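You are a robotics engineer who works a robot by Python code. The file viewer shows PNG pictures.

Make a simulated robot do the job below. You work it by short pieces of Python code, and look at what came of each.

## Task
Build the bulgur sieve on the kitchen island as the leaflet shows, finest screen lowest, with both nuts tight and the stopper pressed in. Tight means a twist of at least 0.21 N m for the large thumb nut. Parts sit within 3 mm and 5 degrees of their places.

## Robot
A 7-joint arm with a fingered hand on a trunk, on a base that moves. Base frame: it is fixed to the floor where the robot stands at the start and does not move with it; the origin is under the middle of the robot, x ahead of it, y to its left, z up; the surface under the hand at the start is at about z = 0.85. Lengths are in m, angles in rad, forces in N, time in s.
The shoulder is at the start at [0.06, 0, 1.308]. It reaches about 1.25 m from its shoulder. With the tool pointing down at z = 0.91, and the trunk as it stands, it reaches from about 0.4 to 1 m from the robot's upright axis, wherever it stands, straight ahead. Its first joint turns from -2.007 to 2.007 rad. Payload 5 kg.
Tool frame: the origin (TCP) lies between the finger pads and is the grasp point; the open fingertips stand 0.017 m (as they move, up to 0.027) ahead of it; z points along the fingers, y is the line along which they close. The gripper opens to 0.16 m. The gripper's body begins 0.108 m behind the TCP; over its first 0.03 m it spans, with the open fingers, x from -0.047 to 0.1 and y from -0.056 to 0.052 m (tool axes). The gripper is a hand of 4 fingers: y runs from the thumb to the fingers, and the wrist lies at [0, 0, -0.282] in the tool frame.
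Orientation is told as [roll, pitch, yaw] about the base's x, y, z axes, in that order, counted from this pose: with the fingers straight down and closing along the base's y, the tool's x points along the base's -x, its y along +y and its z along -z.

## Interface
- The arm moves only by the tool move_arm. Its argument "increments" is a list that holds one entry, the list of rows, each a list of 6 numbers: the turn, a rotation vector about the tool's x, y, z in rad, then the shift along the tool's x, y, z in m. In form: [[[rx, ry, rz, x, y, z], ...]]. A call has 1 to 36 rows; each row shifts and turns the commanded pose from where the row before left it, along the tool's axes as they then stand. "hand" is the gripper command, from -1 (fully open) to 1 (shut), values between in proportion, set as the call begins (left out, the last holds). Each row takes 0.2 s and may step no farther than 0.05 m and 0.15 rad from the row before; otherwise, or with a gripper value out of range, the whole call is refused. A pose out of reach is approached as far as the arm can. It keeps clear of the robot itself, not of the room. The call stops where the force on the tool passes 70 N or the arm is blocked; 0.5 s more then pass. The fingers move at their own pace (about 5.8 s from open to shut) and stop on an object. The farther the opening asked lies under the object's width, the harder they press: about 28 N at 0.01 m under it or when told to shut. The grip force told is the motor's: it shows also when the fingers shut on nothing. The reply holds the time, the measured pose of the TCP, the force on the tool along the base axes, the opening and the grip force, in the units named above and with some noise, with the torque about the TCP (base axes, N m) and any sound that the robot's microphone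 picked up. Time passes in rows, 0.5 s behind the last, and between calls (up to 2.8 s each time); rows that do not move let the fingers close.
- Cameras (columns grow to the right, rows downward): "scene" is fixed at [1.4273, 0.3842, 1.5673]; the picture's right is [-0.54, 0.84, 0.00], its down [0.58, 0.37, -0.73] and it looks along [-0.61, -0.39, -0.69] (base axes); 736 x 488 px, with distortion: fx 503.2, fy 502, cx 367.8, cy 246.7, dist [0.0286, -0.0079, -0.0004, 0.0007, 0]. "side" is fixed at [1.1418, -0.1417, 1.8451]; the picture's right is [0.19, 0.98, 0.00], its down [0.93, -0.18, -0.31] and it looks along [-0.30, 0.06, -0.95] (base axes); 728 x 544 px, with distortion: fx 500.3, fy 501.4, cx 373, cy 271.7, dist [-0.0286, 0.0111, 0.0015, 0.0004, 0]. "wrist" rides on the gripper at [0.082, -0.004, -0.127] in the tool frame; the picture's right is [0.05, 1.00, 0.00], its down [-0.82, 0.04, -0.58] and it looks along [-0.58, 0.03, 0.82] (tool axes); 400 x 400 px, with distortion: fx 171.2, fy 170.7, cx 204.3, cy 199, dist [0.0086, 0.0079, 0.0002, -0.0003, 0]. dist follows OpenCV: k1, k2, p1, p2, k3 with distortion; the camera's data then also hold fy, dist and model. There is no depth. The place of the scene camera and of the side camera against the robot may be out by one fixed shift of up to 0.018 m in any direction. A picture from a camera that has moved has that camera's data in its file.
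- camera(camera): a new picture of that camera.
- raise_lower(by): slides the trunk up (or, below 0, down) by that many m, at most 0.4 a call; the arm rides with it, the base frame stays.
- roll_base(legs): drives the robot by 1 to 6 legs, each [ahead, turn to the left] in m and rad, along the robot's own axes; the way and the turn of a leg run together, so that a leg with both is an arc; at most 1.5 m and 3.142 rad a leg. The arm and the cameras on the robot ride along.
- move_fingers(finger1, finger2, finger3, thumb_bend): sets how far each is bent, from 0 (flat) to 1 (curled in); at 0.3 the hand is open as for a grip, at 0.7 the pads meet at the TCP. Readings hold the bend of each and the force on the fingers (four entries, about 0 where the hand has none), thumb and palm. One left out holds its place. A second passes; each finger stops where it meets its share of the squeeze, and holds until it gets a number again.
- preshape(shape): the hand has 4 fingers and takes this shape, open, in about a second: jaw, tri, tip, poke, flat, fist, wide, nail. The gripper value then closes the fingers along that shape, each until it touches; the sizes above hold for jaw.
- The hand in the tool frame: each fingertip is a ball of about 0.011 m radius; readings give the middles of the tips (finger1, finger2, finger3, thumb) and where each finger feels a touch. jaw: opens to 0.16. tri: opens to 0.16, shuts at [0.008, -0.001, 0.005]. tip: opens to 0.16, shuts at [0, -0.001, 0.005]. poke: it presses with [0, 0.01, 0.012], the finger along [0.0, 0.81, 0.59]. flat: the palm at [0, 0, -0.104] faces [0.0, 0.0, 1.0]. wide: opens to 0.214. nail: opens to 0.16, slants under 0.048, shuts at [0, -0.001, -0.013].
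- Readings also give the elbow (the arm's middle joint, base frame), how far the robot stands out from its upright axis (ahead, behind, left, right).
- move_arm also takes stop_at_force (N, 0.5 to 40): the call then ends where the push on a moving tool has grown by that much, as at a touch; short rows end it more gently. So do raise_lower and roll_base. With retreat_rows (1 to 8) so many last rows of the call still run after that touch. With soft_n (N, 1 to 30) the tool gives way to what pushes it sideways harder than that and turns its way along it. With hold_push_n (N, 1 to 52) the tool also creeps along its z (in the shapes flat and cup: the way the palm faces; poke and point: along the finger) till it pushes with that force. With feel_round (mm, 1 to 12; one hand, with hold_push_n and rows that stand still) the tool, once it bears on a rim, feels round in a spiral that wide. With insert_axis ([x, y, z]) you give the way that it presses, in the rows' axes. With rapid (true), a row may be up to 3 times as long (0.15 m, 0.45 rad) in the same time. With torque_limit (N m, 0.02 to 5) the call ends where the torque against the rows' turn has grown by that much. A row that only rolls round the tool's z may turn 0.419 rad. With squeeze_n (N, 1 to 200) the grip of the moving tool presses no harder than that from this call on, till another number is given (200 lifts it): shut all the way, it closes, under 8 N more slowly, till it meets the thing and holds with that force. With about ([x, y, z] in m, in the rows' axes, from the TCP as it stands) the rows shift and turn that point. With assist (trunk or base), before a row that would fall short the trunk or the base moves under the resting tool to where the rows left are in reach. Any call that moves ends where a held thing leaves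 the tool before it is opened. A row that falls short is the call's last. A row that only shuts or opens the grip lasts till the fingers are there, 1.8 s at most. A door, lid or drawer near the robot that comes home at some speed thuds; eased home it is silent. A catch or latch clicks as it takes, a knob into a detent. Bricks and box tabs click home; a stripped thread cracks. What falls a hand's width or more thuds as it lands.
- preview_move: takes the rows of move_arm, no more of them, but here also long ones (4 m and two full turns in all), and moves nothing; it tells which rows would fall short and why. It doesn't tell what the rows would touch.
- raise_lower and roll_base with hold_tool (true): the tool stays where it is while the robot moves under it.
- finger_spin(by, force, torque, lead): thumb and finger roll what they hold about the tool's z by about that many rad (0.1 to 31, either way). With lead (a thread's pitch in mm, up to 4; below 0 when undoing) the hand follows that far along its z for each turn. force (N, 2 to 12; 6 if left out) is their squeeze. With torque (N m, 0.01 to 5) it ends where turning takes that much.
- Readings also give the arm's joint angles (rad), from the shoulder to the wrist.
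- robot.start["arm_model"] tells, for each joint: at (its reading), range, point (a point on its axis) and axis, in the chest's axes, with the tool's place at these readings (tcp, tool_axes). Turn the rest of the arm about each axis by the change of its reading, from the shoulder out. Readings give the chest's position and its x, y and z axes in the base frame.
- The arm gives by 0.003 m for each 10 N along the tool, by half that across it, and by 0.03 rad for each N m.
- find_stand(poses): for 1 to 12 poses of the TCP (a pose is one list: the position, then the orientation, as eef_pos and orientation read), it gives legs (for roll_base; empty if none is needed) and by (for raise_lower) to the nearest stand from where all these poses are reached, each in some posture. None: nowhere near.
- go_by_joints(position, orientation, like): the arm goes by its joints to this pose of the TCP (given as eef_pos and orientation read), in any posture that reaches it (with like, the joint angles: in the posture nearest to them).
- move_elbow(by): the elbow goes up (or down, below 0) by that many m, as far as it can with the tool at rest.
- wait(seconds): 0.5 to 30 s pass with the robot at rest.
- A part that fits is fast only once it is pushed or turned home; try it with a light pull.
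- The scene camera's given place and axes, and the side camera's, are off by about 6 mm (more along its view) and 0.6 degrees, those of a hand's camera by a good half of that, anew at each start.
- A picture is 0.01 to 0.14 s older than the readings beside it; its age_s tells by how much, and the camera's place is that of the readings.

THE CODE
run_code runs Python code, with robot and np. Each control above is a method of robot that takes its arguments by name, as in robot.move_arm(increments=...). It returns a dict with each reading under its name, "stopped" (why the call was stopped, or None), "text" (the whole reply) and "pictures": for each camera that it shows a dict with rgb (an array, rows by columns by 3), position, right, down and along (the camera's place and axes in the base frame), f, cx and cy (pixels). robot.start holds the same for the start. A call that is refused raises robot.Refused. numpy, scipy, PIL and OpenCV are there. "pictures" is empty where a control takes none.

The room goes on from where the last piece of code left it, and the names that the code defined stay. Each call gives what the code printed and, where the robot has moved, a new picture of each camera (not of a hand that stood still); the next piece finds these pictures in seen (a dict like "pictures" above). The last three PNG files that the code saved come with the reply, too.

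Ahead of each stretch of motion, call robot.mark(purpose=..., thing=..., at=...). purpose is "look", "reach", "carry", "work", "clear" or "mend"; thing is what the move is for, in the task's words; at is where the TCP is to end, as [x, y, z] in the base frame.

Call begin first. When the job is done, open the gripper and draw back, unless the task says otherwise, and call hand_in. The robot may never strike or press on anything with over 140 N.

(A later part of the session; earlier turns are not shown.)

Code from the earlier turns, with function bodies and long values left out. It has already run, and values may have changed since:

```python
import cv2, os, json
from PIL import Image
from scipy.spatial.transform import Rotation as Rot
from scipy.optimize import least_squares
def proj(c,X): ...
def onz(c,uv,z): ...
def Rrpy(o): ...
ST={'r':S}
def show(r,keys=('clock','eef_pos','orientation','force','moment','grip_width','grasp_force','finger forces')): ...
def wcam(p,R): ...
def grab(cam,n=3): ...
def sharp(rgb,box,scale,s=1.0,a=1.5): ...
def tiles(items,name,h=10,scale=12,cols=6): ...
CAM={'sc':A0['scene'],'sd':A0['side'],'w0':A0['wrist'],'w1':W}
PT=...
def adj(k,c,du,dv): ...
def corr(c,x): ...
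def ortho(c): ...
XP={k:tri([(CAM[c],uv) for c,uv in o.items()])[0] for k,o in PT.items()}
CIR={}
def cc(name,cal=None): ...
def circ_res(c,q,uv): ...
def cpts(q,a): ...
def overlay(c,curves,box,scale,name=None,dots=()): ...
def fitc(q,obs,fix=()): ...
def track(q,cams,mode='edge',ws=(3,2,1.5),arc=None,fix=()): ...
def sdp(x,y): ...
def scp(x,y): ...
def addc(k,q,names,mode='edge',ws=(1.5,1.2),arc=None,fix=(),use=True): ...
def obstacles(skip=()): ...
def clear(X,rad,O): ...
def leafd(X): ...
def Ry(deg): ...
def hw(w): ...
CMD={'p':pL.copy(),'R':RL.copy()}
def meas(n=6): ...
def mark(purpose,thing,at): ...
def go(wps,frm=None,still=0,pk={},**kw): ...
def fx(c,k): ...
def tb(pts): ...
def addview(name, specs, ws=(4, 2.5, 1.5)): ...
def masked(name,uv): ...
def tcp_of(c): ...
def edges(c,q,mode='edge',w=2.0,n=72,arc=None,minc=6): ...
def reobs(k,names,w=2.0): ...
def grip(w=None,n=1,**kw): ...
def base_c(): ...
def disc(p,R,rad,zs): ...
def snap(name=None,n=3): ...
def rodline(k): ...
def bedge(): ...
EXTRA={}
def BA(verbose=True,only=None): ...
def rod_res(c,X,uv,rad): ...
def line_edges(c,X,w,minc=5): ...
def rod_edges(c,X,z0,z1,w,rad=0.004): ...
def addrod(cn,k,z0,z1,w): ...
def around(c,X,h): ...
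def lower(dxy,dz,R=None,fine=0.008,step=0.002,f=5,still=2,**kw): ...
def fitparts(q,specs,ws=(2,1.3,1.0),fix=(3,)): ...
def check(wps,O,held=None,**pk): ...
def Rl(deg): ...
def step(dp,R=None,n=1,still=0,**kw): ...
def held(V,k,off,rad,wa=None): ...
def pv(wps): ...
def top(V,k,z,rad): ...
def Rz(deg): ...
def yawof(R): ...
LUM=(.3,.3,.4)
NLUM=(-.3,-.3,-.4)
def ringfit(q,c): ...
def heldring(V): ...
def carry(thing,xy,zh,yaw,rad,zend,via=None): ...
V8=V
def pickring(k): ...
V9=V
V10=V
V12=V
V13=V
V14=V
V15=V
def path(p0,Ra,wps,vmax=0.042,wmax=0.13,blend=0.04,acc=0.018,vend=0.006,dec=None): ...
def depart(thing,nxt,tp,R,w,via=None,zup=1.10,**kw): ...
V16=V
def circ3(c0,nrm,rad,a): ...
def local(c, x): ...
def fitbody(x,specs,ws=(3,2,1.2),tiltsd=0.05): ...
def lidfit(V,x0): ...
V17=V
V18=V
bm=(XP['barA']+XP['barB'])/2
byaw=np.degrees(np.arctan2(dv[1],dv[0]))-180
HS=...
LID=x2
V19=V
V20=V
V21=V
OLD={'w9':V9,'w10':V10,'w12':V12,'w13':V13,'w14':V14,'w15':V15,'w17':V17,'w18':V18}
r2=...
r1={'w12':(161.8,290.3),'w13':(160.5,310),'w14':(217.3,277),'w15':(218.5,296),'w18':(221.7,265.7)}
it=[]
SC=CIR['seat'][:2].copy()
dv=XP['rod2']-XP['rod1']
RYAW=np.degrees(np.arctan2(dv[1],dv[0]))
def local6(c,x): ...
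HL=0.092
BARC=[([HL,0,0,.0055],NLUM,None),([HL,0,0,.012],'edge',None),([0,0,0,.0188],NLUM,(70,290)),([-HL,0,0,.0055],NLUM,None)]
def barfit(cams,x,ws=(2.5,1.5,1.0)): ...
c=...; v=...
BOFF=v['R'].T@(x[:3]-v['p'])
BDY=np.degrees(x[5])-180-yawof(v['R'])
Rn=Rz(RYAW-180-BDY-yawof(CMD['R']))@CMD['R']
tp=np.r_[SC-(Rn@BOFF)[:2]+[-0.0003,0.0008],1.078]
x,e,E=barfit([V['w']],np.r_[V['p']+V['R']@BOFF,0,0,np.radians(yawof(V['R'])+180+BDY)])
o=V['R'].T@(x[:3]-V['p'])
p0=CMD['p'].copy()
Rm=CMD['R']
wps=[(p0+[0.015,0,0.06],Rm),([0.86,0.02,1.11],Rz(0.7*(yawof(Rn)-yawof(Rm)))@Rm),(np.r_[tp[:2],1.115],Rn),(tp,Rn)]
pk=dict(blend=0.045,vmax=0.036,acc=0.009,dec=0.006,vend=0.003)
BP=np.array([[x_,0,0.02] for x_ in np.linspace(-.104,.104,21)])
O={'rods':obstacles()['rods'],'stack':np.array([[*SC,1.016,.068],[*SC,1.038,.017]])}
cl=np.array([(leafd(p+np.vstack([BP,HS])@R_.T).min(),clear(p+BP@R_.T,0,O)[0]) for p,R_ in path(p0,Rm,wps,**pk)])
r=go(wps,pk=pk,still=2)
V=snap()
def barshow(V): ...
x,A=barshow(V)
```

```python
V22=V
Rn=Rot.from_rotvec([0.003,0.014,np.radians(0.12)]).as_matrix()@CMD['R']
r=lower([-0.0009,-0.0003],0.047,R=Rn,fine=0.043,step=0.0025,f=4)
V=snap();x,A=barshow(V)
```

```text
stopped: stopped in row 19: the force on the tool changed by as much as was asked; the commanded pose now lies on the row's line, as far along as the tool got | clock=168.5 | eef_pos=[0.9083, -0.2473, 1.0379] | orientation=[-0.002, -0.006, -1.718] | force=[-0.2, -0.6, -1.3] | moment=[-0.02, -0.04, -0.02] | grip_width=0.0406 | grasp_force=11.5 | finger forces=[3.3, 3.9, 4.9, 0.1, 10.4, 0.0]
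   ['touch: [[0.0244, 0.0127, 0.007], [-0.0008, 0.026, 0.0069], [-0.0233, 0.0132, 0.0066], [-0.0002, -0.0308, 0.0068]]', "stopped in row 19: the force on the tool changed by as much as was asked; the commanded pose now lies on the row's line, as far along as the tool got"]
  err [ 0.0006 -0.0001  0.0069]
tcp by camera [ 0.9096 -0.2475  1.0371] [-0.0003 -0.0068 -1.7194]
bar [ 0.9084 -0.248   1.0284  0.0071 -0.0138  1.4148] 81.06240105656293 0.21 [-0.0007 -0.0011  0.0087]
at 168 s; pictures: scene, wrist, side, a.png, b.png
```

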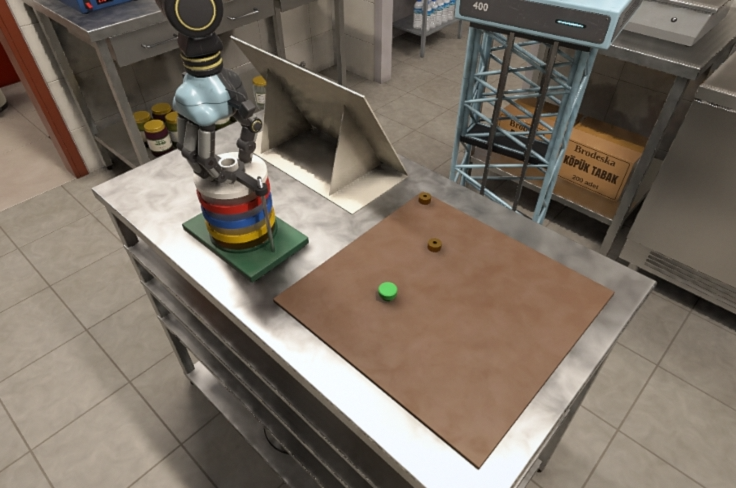

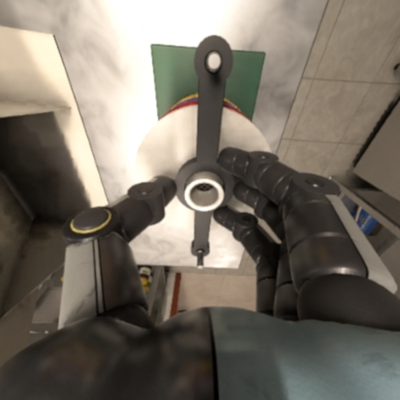

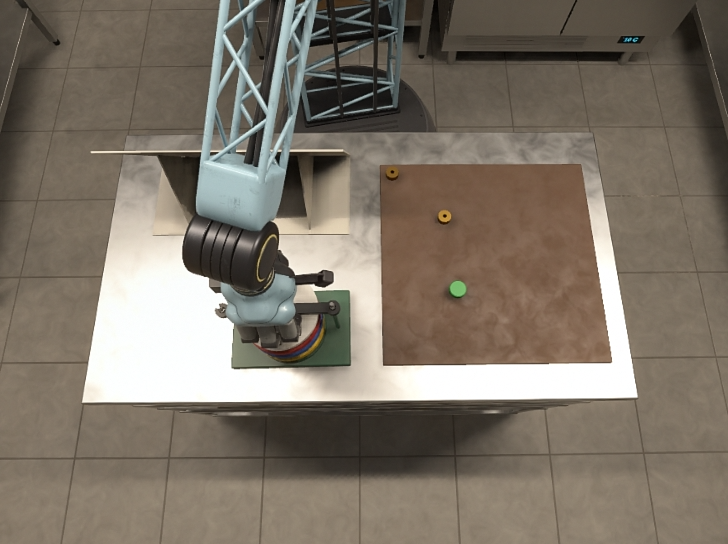

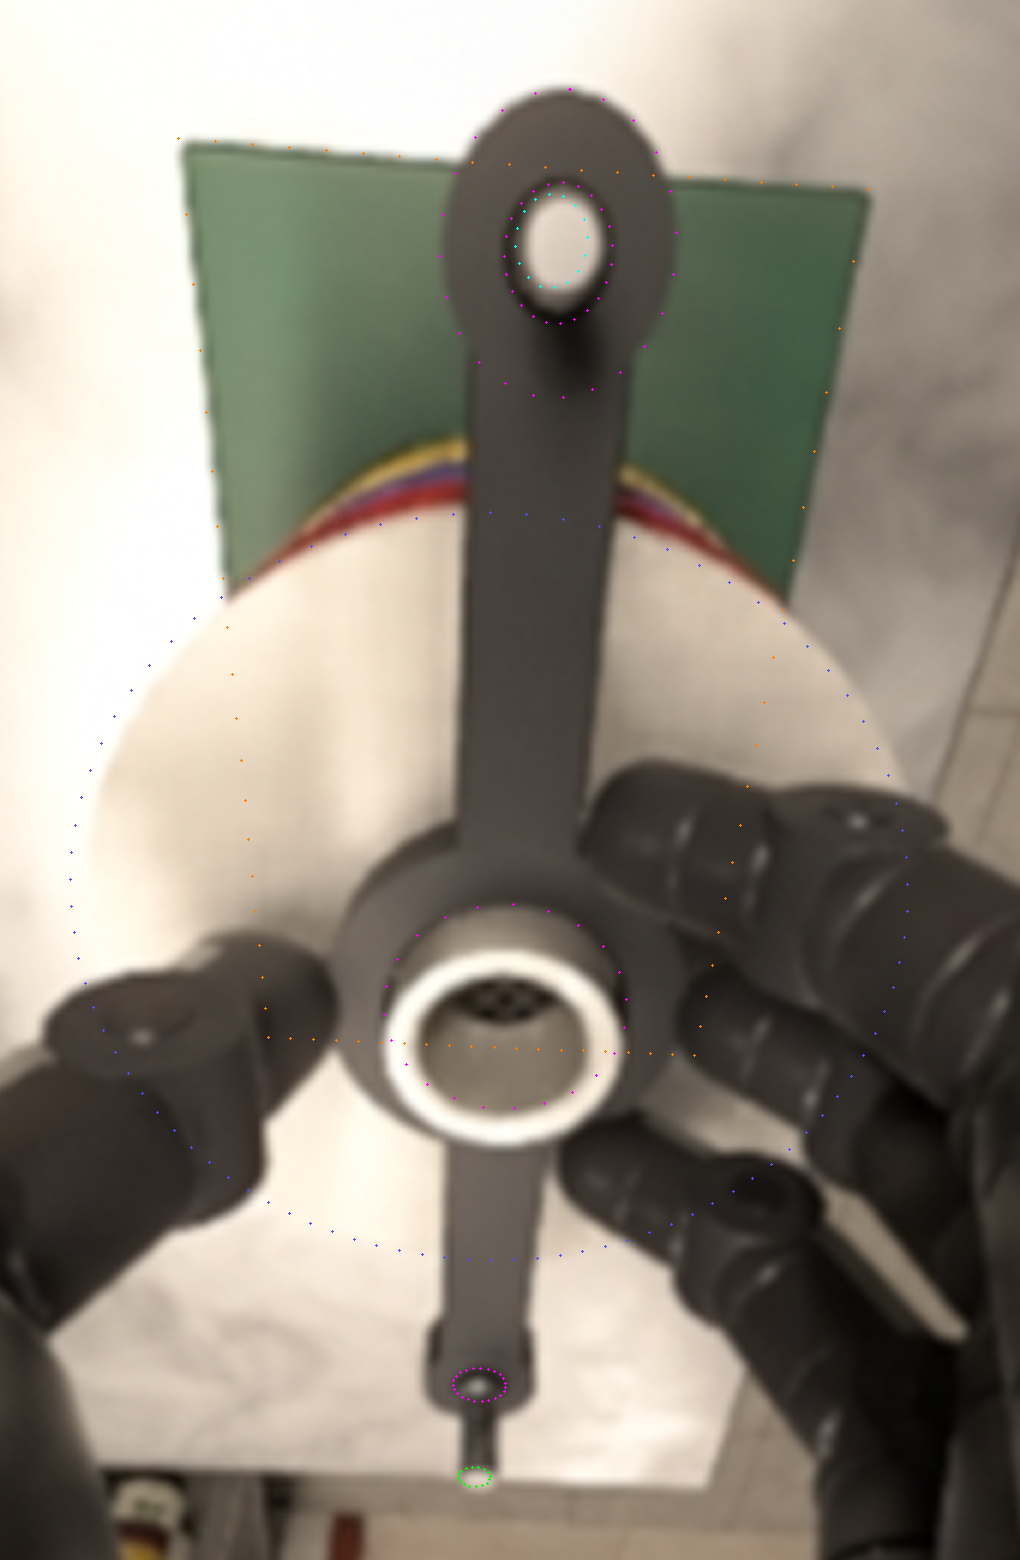

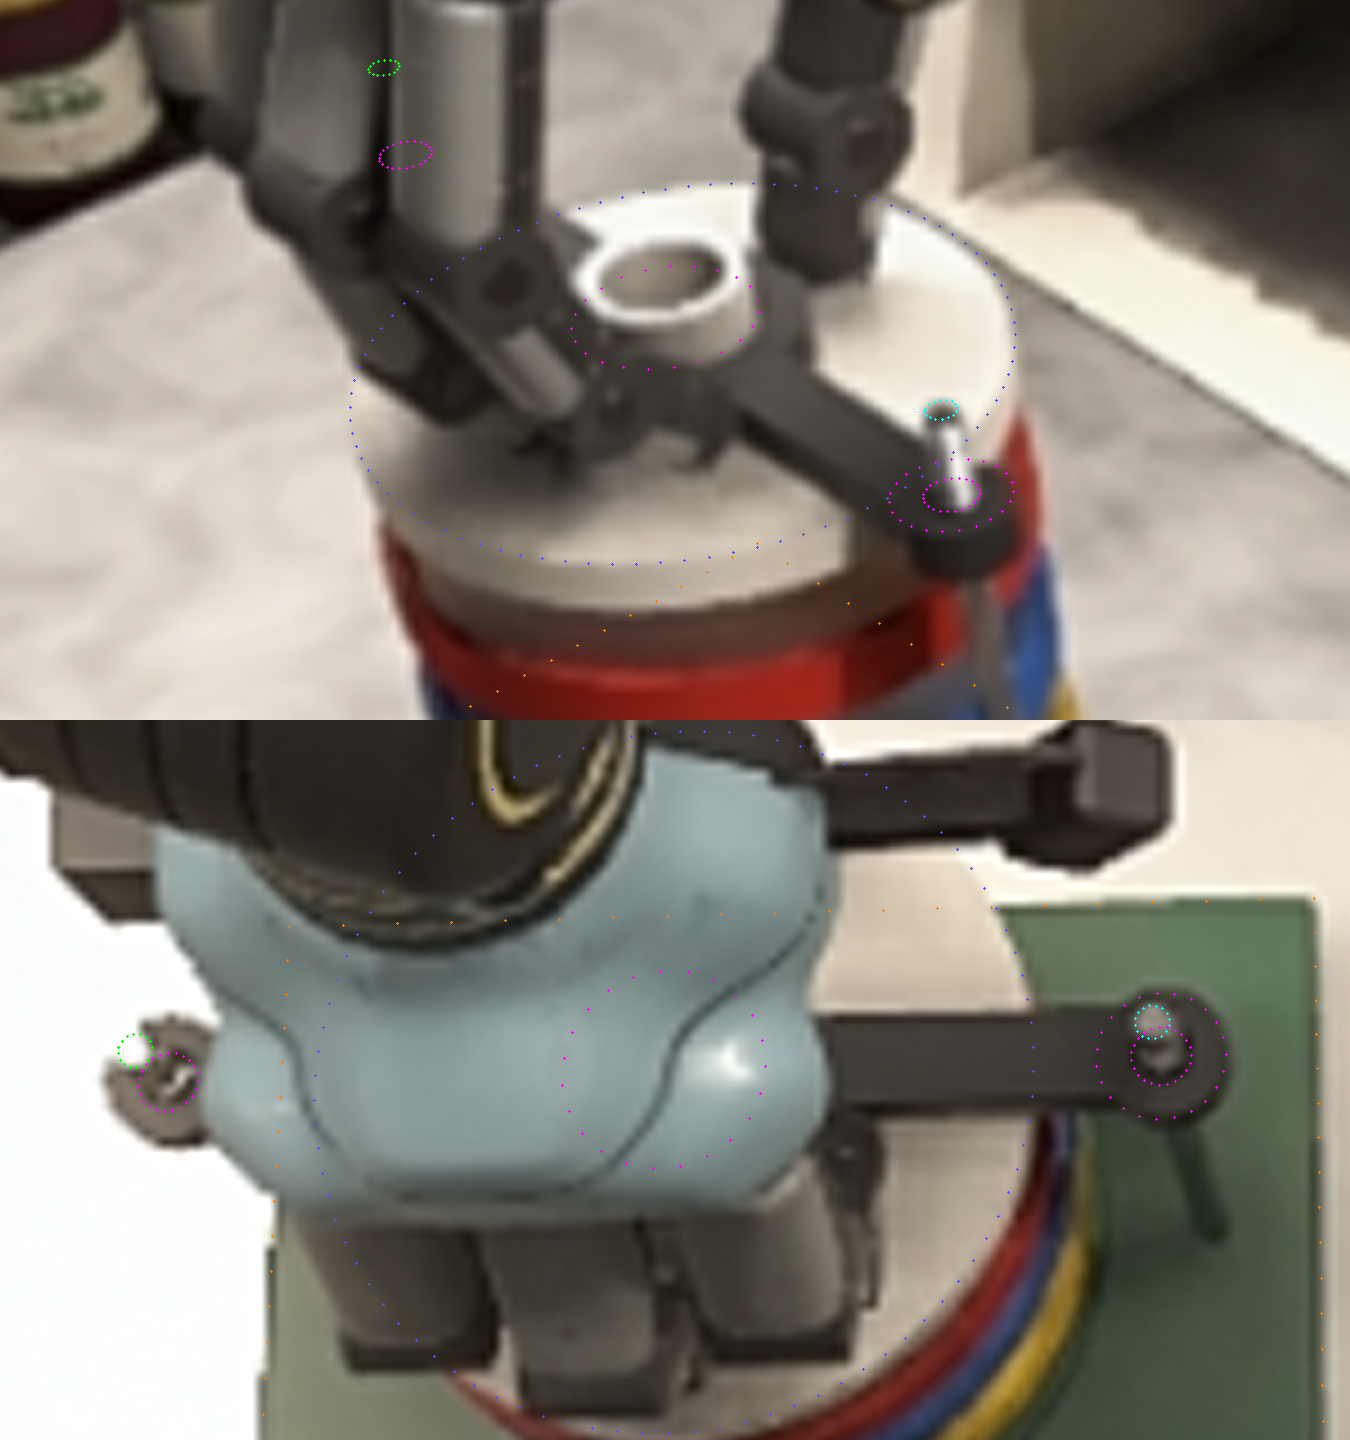

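```python
V23=V
mark('clear','clamp bar',np.r_[CMD['p'][:2],1.10])
r=step([0,0,-0.0012],still=3,hand=hw(0.07))
assert max(r['finger forces'])<2.5 and r['grip_width']>0.06
R=Ry(-30);tp=np.r_[XP['nut2'][:2],0.935]+0.001*R[:,1]
r=depart('clamp bar','thumb nut',tp,R,None,via=[0.85,-0.07,1.10])
r=robot.preshape(shape='tip');ST['r']=r;print(r['text'])
V=snap()
Image.fromarray(np.vstack([overlay(V[j],[np.r_[XP['rod2'][:2],1.0255,.012],np.r_[XP['rod1'][:2],1.0255,.012],np.r_[SC,1.0255,.028]],np.array(around(V[j],np.r_[SC,1.02],75))+[0,35,0,-35],9) for j in 'sd'])).save('b.png')
# unroll the thread from earlier hand pictures
out=[]
for nm,v in(('w9',V9),('w12',V12),('w15',V15)):
    c=cc(nm);a0=np.arctan2(*(c['position'][:2]-XP['rod2'][:2])[::-1]);zz,aa=np.meshgrid(np.linspace(1.051,1.016,700),a0+np.linspace(-1.3,1.3,240),indexing='ij')
    X=np.c_[XP['rod2'][0]+.004*np.cos(aa).ravel(),XP['rod2'][1]+.004*np.sin(aa).ravel(),zz.ravel()];uv=proj(c,X).reshape(700,240,2).astype(np.float32)
    im=cv2.remap(c['rgb'],uv[...,0],uv[...,1],cv2.INTER_CUBIC).astype(float);im=np.clip((im-40)*2.2,0,255).astype(np.uint8)
    for k in range(0,700,20): im[k,:14 if k%100==20 else 6]=(255,0,0)
    out.append(im)
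Image.fromarray(np.hstack(out)).save('a.png')
```

```text
stopped: None | clock=169.8 | eef_pos=[0.9085, -0.2465, 1.0356] | orientation=[-0.001, -0.004, -1.718] | force=[-1.4, -0.1, 1.0] | moment=[0.04, -0.08, 0.01] | grip_width=0.0789 | grasp_force=0.0 | finger forces=[1.2, 0.5, 0.0, 0.0, 0.0, 0.1]
   ['mean force: [-0.53, 0.04, 2.1]', 'touch: [[0.0327, 0.0429, 0.0185], [0.0029, 0.0559, 0.0191], -, -]'] [[0.0302, 0.0438, 0.0063], [-0.0003, 0.0546, 0.006], [-0.0302, 0.0516, 0.005], [-0.0004, -0.0528, 0.0041]]
17 min clear [0.086  0.0301]
stopped: None | clock=174.0 | eef_pos=[0.7277, 0.1033, 0.9331] | orientation=[-0.006, 0.001, -0.523] | force=[0.5, 0.0, 0.1] | moment=[0.01, -0.02, 0.02] | grip_width=0.0707 | grasp_force=0.0 | finger forces=[0.1, 0.0, 0.0, 0.0, 0.0, 0.0]
  rows 17 err [-0.0005  0.0008 -0.0019] [-0.0047  0.0039  0.0006]
clock: 174.9
eef_pos: [0.7278, 0.1031, 0.9332]
orientation: [-0.006, 0.001, -0.523]
force: [0.0, -0.4, 0.2]
moment: [-0.02, -0.02, 0.0]
grip_width: 0.1601
grasp_force: 0.0
shape: tip
bend: [0.06, 0.31, 0.08, 0.31]
finger forces: [0.1, 0.0, 0.1, 0.0, 0.0, 0.1]
fingertips: [[0.0301, 0.1197, -0.0105], [0.0005, 0.0892, 0.0062], [-0.0305, 0.1172, -0.0081], [0.0, -0.0886, 0.0054]]
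joint angles: [-0.168, 0.787, 0.012, 1.979, -0.037, 0.377, -0.838]
elbow: [0.5218, 0.0636, 1.6276]
trunk travel left (down, up): [-0.662, 0.328]
robot x, y, heading: [0.0854, 0.0011, 0.001]
stands out: [0.745, 0.31, 0.35, 0.35]
chest position: [0.085, 0.0005, 1.307]
chest axes: [[1.0, -0.0003, -0.0001], [0.0003, 1.0, -0.0001], [0.0001, 0.0001, 1.0]]
tcp by camera [0.7301 0.1036 0.9335] [-0.0028 -0.0029 -0.5233]
at 175 s; pictures: scene, wrist, side, b.png, a.png
```

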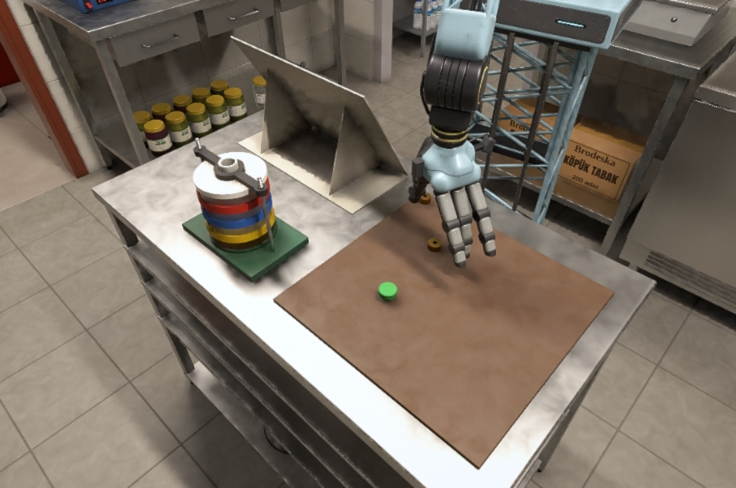

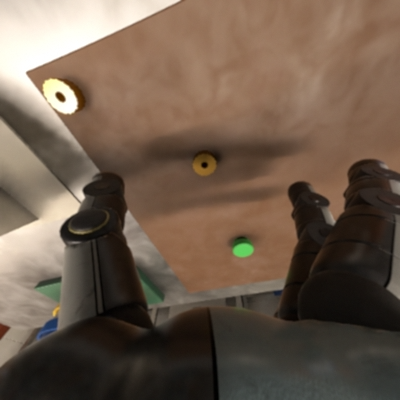

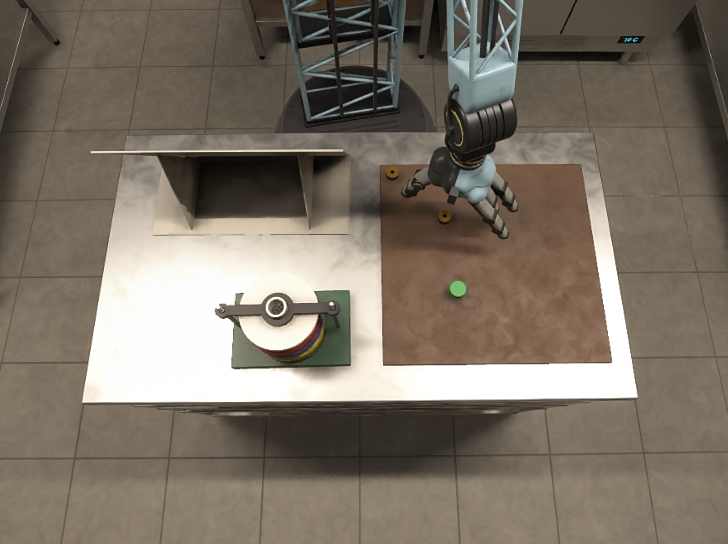

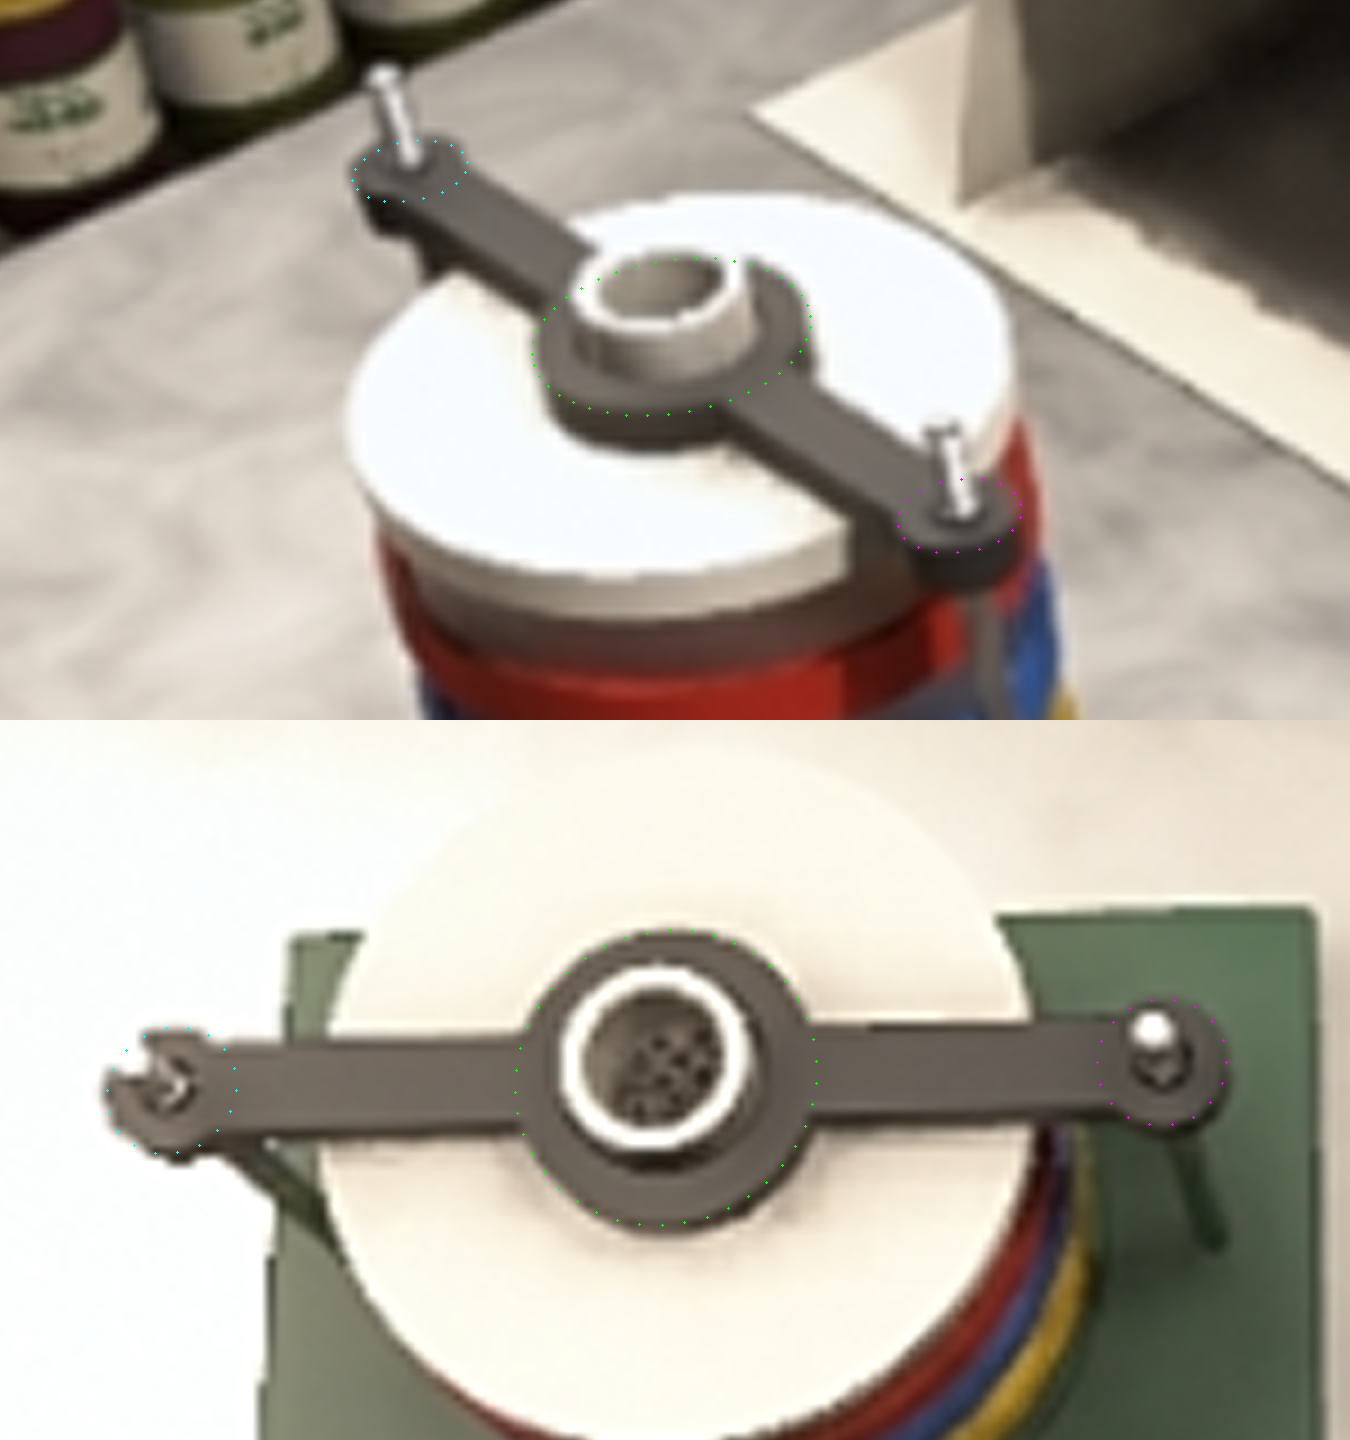

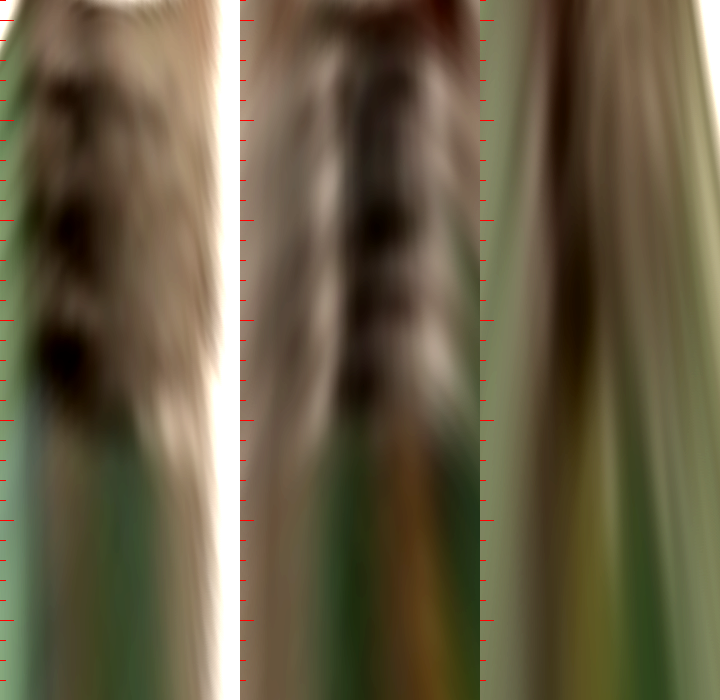

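```python
V24=V
def enh(t): return np.clip((t.astype(float)-45)*2.5,0,255).astype(np.uint8)
Image.fromarray(np.vstack([enh(overlay(V8['w'],[],(40,45,140,100),14)),enh(overlay(V10['w'],[],(50,35,150,90),14))])).save('a.png')
NUTM=(.6,.6,-.4)
for k in('nut2','nut1'):
    q,e,o=fitparts(np.r_[XP[k],.0138],[(V['w'],NUTM,None)],fix=(2,),ws=(3,2,1));print(k,q,e,V['R'].T@(q[:3]-V['p']))
    q2,e,o=fitparts(np.r_[q[:3],.004],[(V['w'],(-.6,-.6,.4),None)],fix=(2,));print(k,q2,e)
Image.fromarray(np.hstack([overlay(V['w'],[np.r_[XP['nut1'],.014]],around(V['w'],XP['nut1'],30),10),overlay(V16['w'],[],around(V16['w'],XP['nut1'],15),20),overlay(V['w'],[],around(V['w'],CIR['stopc'],15),20)])).save('b.png')
```

```text
nut2 [0.7296 0.1025 0.8716 0.0138] 0.11 [ 0.     -0.001   0.0619]
nut2 [0.7296 0.1025 0.8716 0.0034] 0.1
nut1 [0.6079 0.0135 0.8716 0.014 ] 0.2 [ 0.061  -0.1389  0.0621]
nut1 [0.6077 0.0134 0.8716 0.0039] 0.1
at 175 s; pictures: a.png, b.png
```

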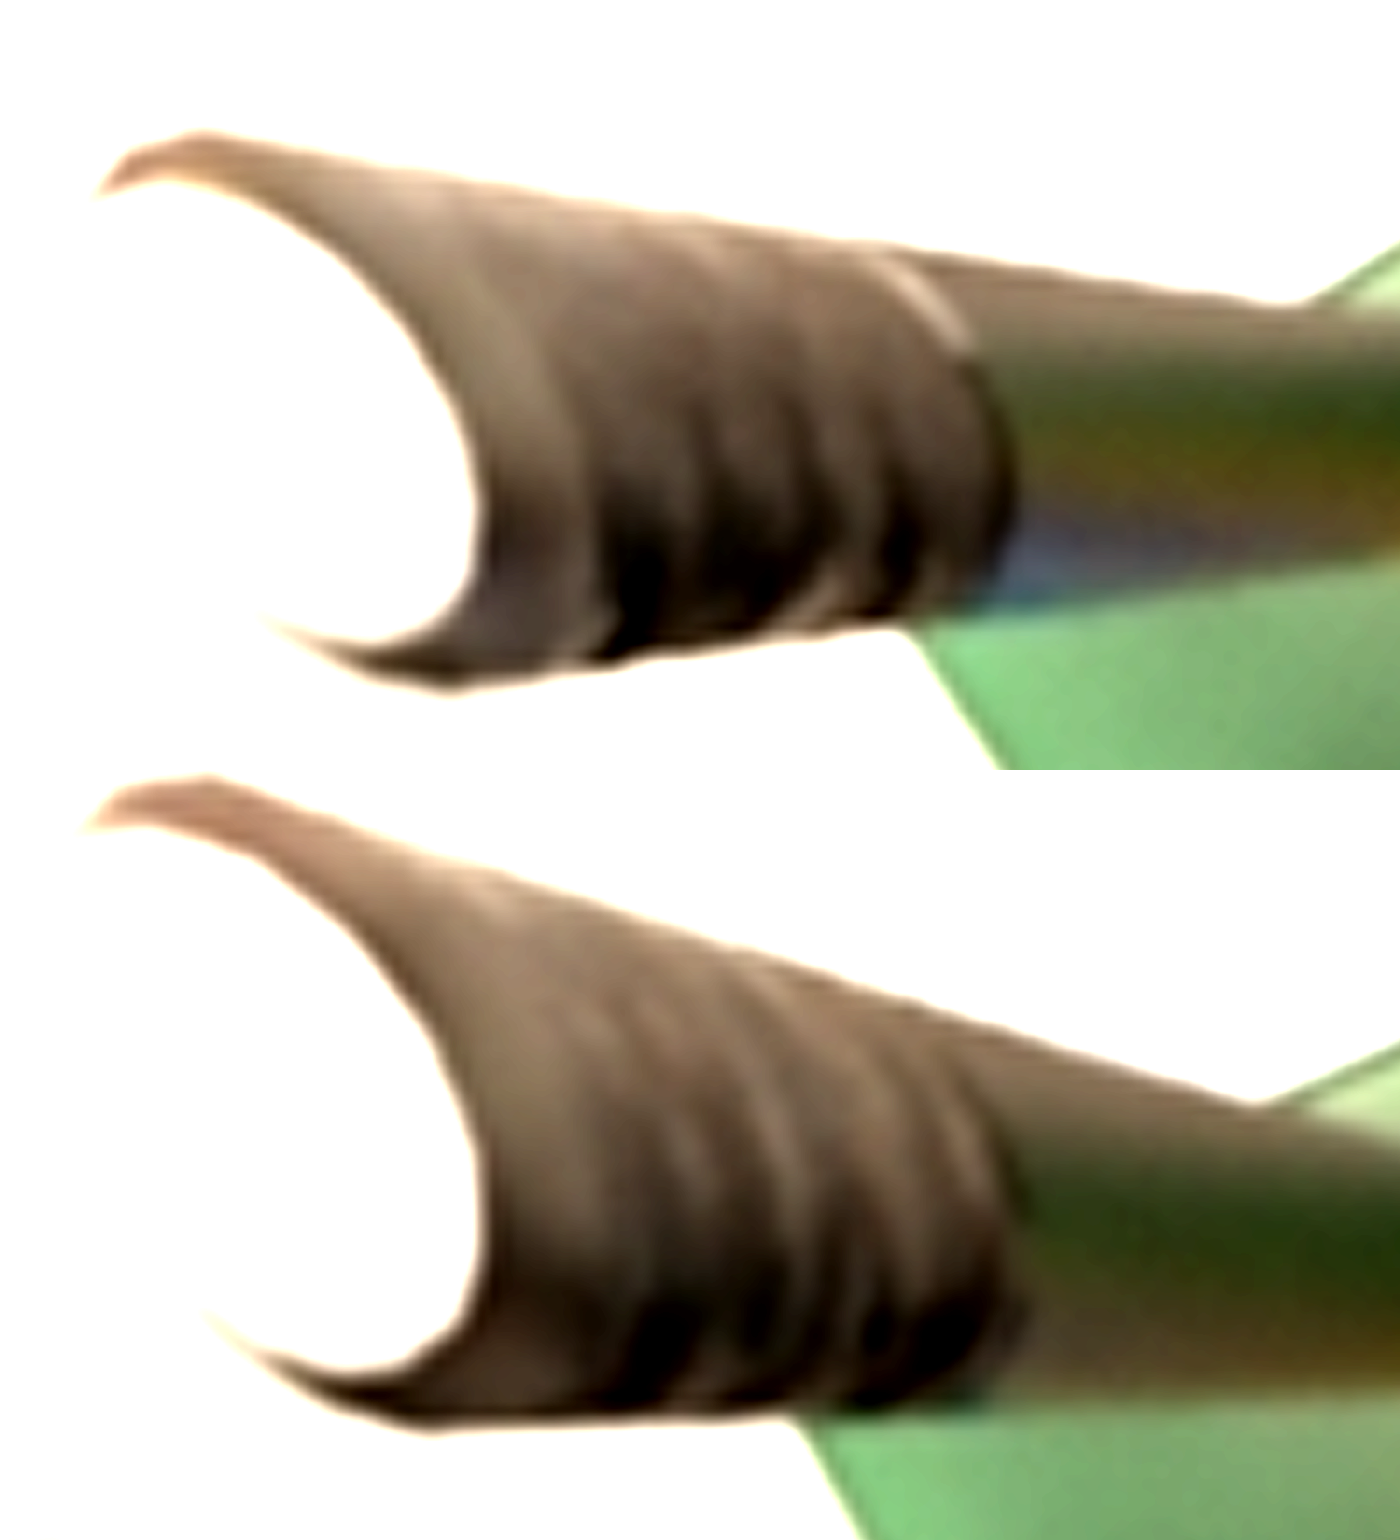

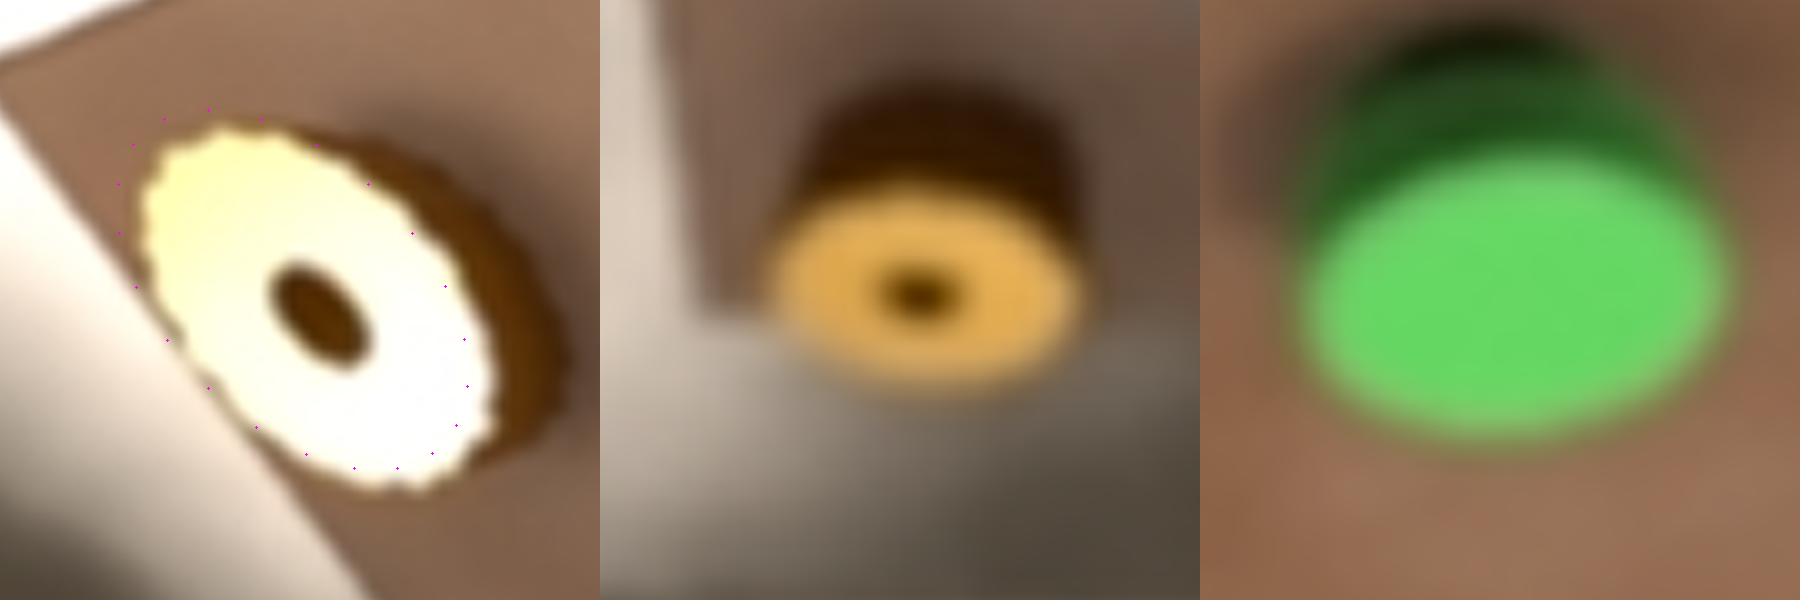

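```python
R=Ry(0);tp=np.r_[XP['nut2'][:2],0.887]+0.001*R[:,1]
mark('reach','thumb nut',np.r_[tp[:2],0.878])
r=step(tp-CMD['p'],R=R,n=19,hand=hw(0.042))
V=snap()
def nutfit(V,X,fix=(3,),name=None):
    q,e,o=fitparts(np.r_[X[:3],.0138],[(V['w'],NUTM,None)],fix=(2,3),ws=(5,3,2))
    q,e,o=fitparts(q,[(V['w'],NUTM,None)],fix=fix,ws=(1.5,1))
    q2,e2,o2=fitparts(np.r_[q[:3],.0038],[(V['w'],(-.6,-.6,.4),None)],fix=(2,))
    print('nut',q,e,'in tool',V['R'].T@(q[:3]-V['p']),'hole',q2,e2)
    if name: overlay(V['w'],[q,q2],around(V['w'],q,60),10,name,dots=o+o2)
    return q
q=nutfit(V,XP['nut2'],fix=(2,),name='a.png')
```

```text
stopped: None | clock=179.1 | eef_pos=[0.7279, 0.1014, 0.8864] | orientation=[-0.006, 0.001, -0.006] | force=[0.6, 0.0, 0.4] | moment=[-0.02, -0.02, 0.01] | grip_width=0.0419 | grasp_force=0.1 | finger forces=[0.0, 0.0, 0.1, 0.0, 0.0, 0.0]
   [] [[0.0297, 0.1218, -0.0124], [0.0001, 0.0315, 0.006], [-0.0298, 0.1218, -0.0117], [0.0001, -0.0337, 0.004]]
tcp by camera [0.7296 0.1012 0.8844] [-0.0056  0.0006 -0.0058]
nut [0.7294 0.101  0.8716 0.0139] 0.2 in tool [ 0.0002 -0.0001  0.0128] hole [0.7295 0.1011 0.8716 0.0036] 0.1
at 179 s; pictures: scene, wrist, side, a.png
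```

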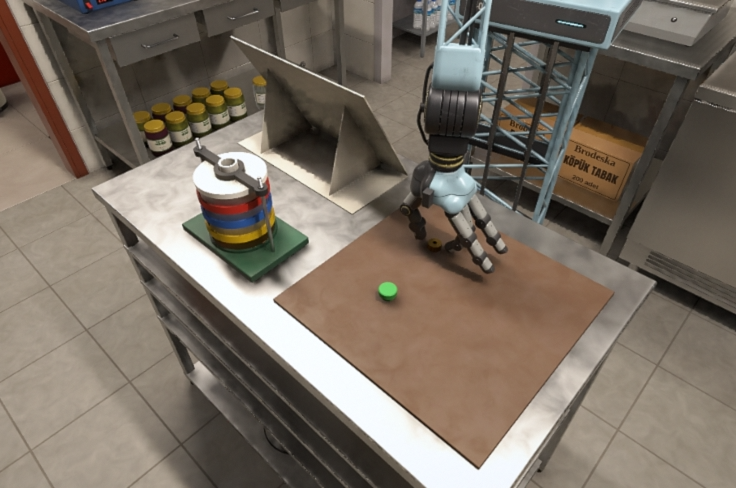

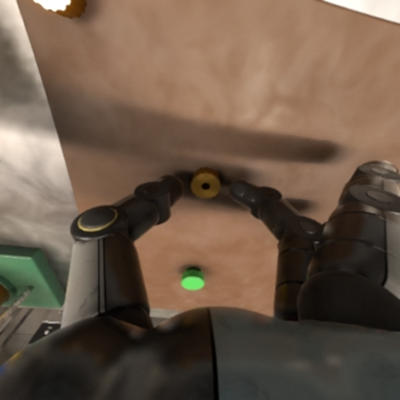

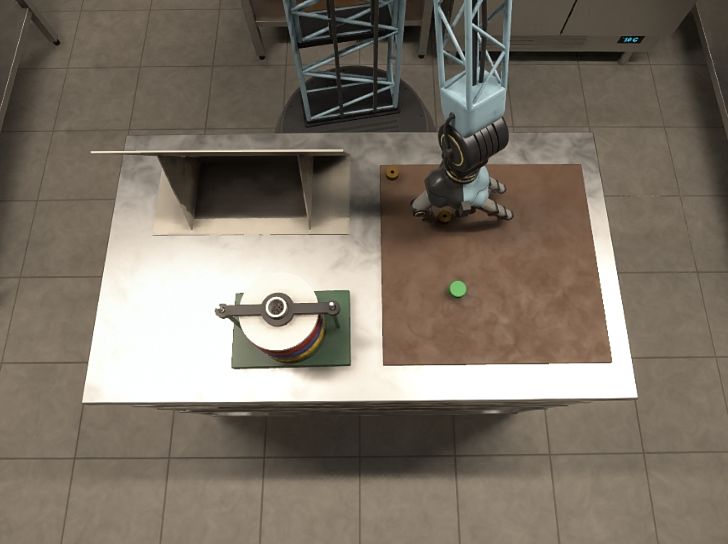

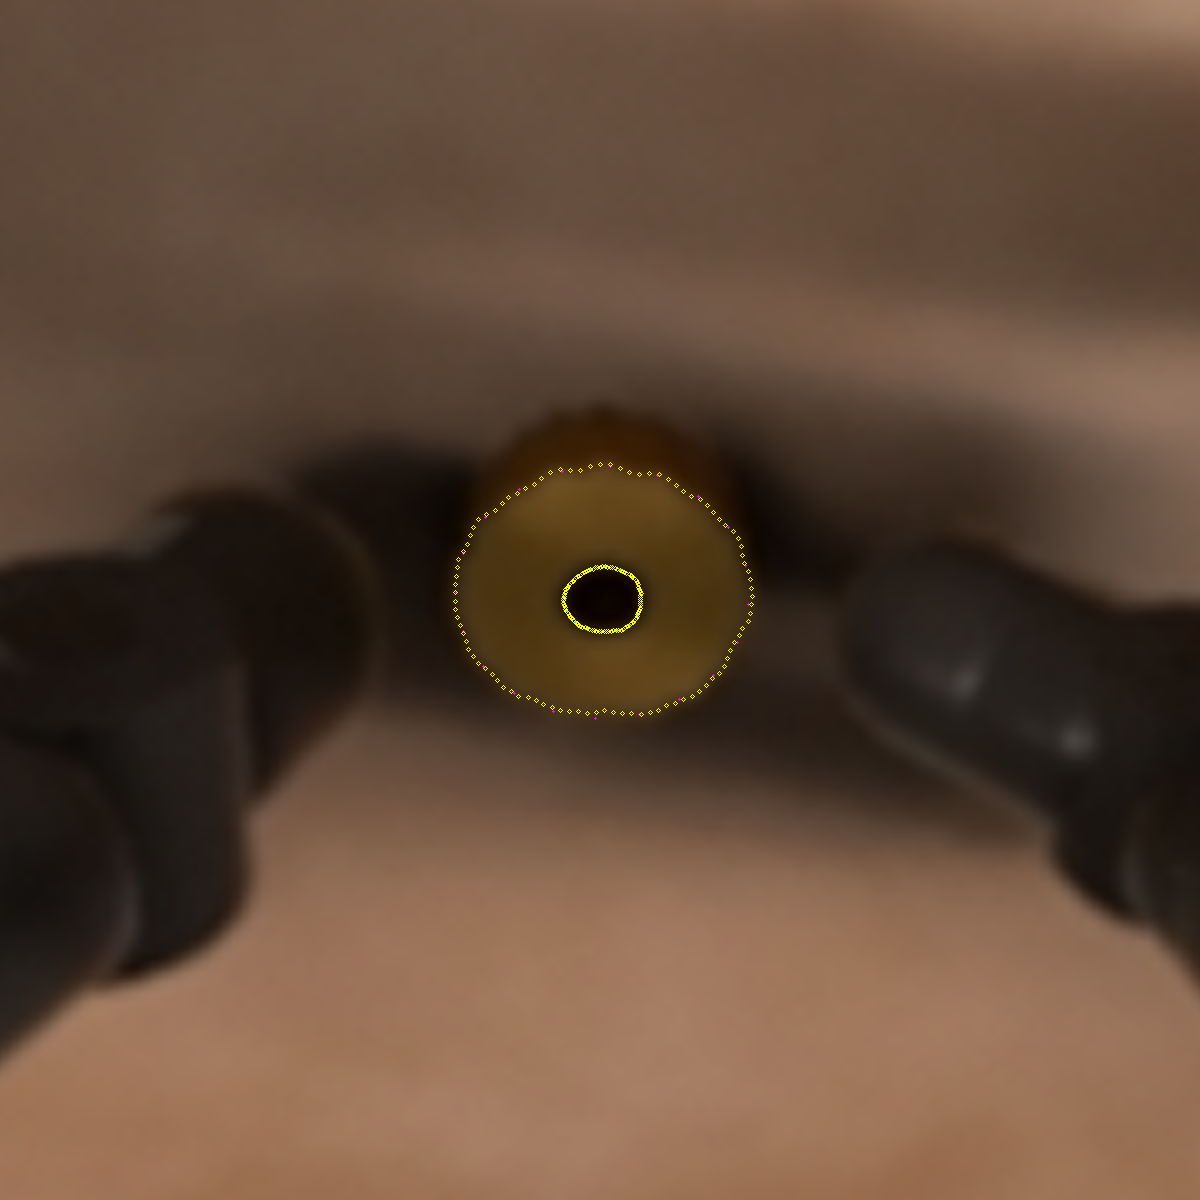

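```python
r=step([0.0002,0.0005,-0.0085],R=Rrpy([0.008,0,0]),n=4)
r=grip(squeeze_n=9)
V=snap();q=nutfit(V,XP['nut2'],name='a.png')
```

```text
stopped: None | clock=180.3 | eef_pos=[0.7284, 0.1024, 0.8788] | orientation=[-0.001, 0.004, 0.005] | force=[-0.5, -0.6, 5.6] | moment=[-0.04, -0.01, -0.02] | grip_width=0.0421 | grasp_force=0.0 | finger forces=[0.0, 2.1, 0.0, 0.0, 3.4, 0.0]
   ['touch: [-, [-0.0031, 0.0299, 0.0176], -, [-0.0032, -0.0368, 0.0189]]'] [[0.0297, 0.1218, -0.0124], [0.0001, 0.0315, 0.006], [-0.0298, 0.1218, -0.0117], [0.0001, -0.0337, 0.004]]
stopped: None | clock=182.3 | eef_pos=[0.7288, 0.1019, 0.8786] | orientation=[0.003, -0.001, 0.001] | force=[0.2, -2.5, 4.8] | moment=[-0.17, -0.01, 0.0] | grip_width=0.0252 | grasp_force=9.0 | finger forces=[0.0, 6.5, 0.0, 0.0, 12.2, 0.0]
  tips [[0.03, 0.1078, -0.0016], [-0.0008, 0.02, 0.0057], [-0.0304, 0.1068, -0.0013], [0.0001, -0.0251, 0.0038]] [0.14, 0.66, 0.15, 0.63]
   ['mean force: [-0.11, -1.69, 5.66]', 'touch: [-, [-0.0011, 0.0122, 0.0066], -, [0.0011, -0.0206, 0.0114]]']
tcp by camera [0.731  0.1011 0.8785] [ 0.0023 -0.0027  0.0028]
nut [0.7293 0.0999 0.8736 0.0138] 0.22 in tool [ 0.0017 -0.0011  0.0049] hole [0.7293 0.0999 0.8736 0.0037] 0.01
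at 182 s; pictures: scene, wrist, side, a.png
```

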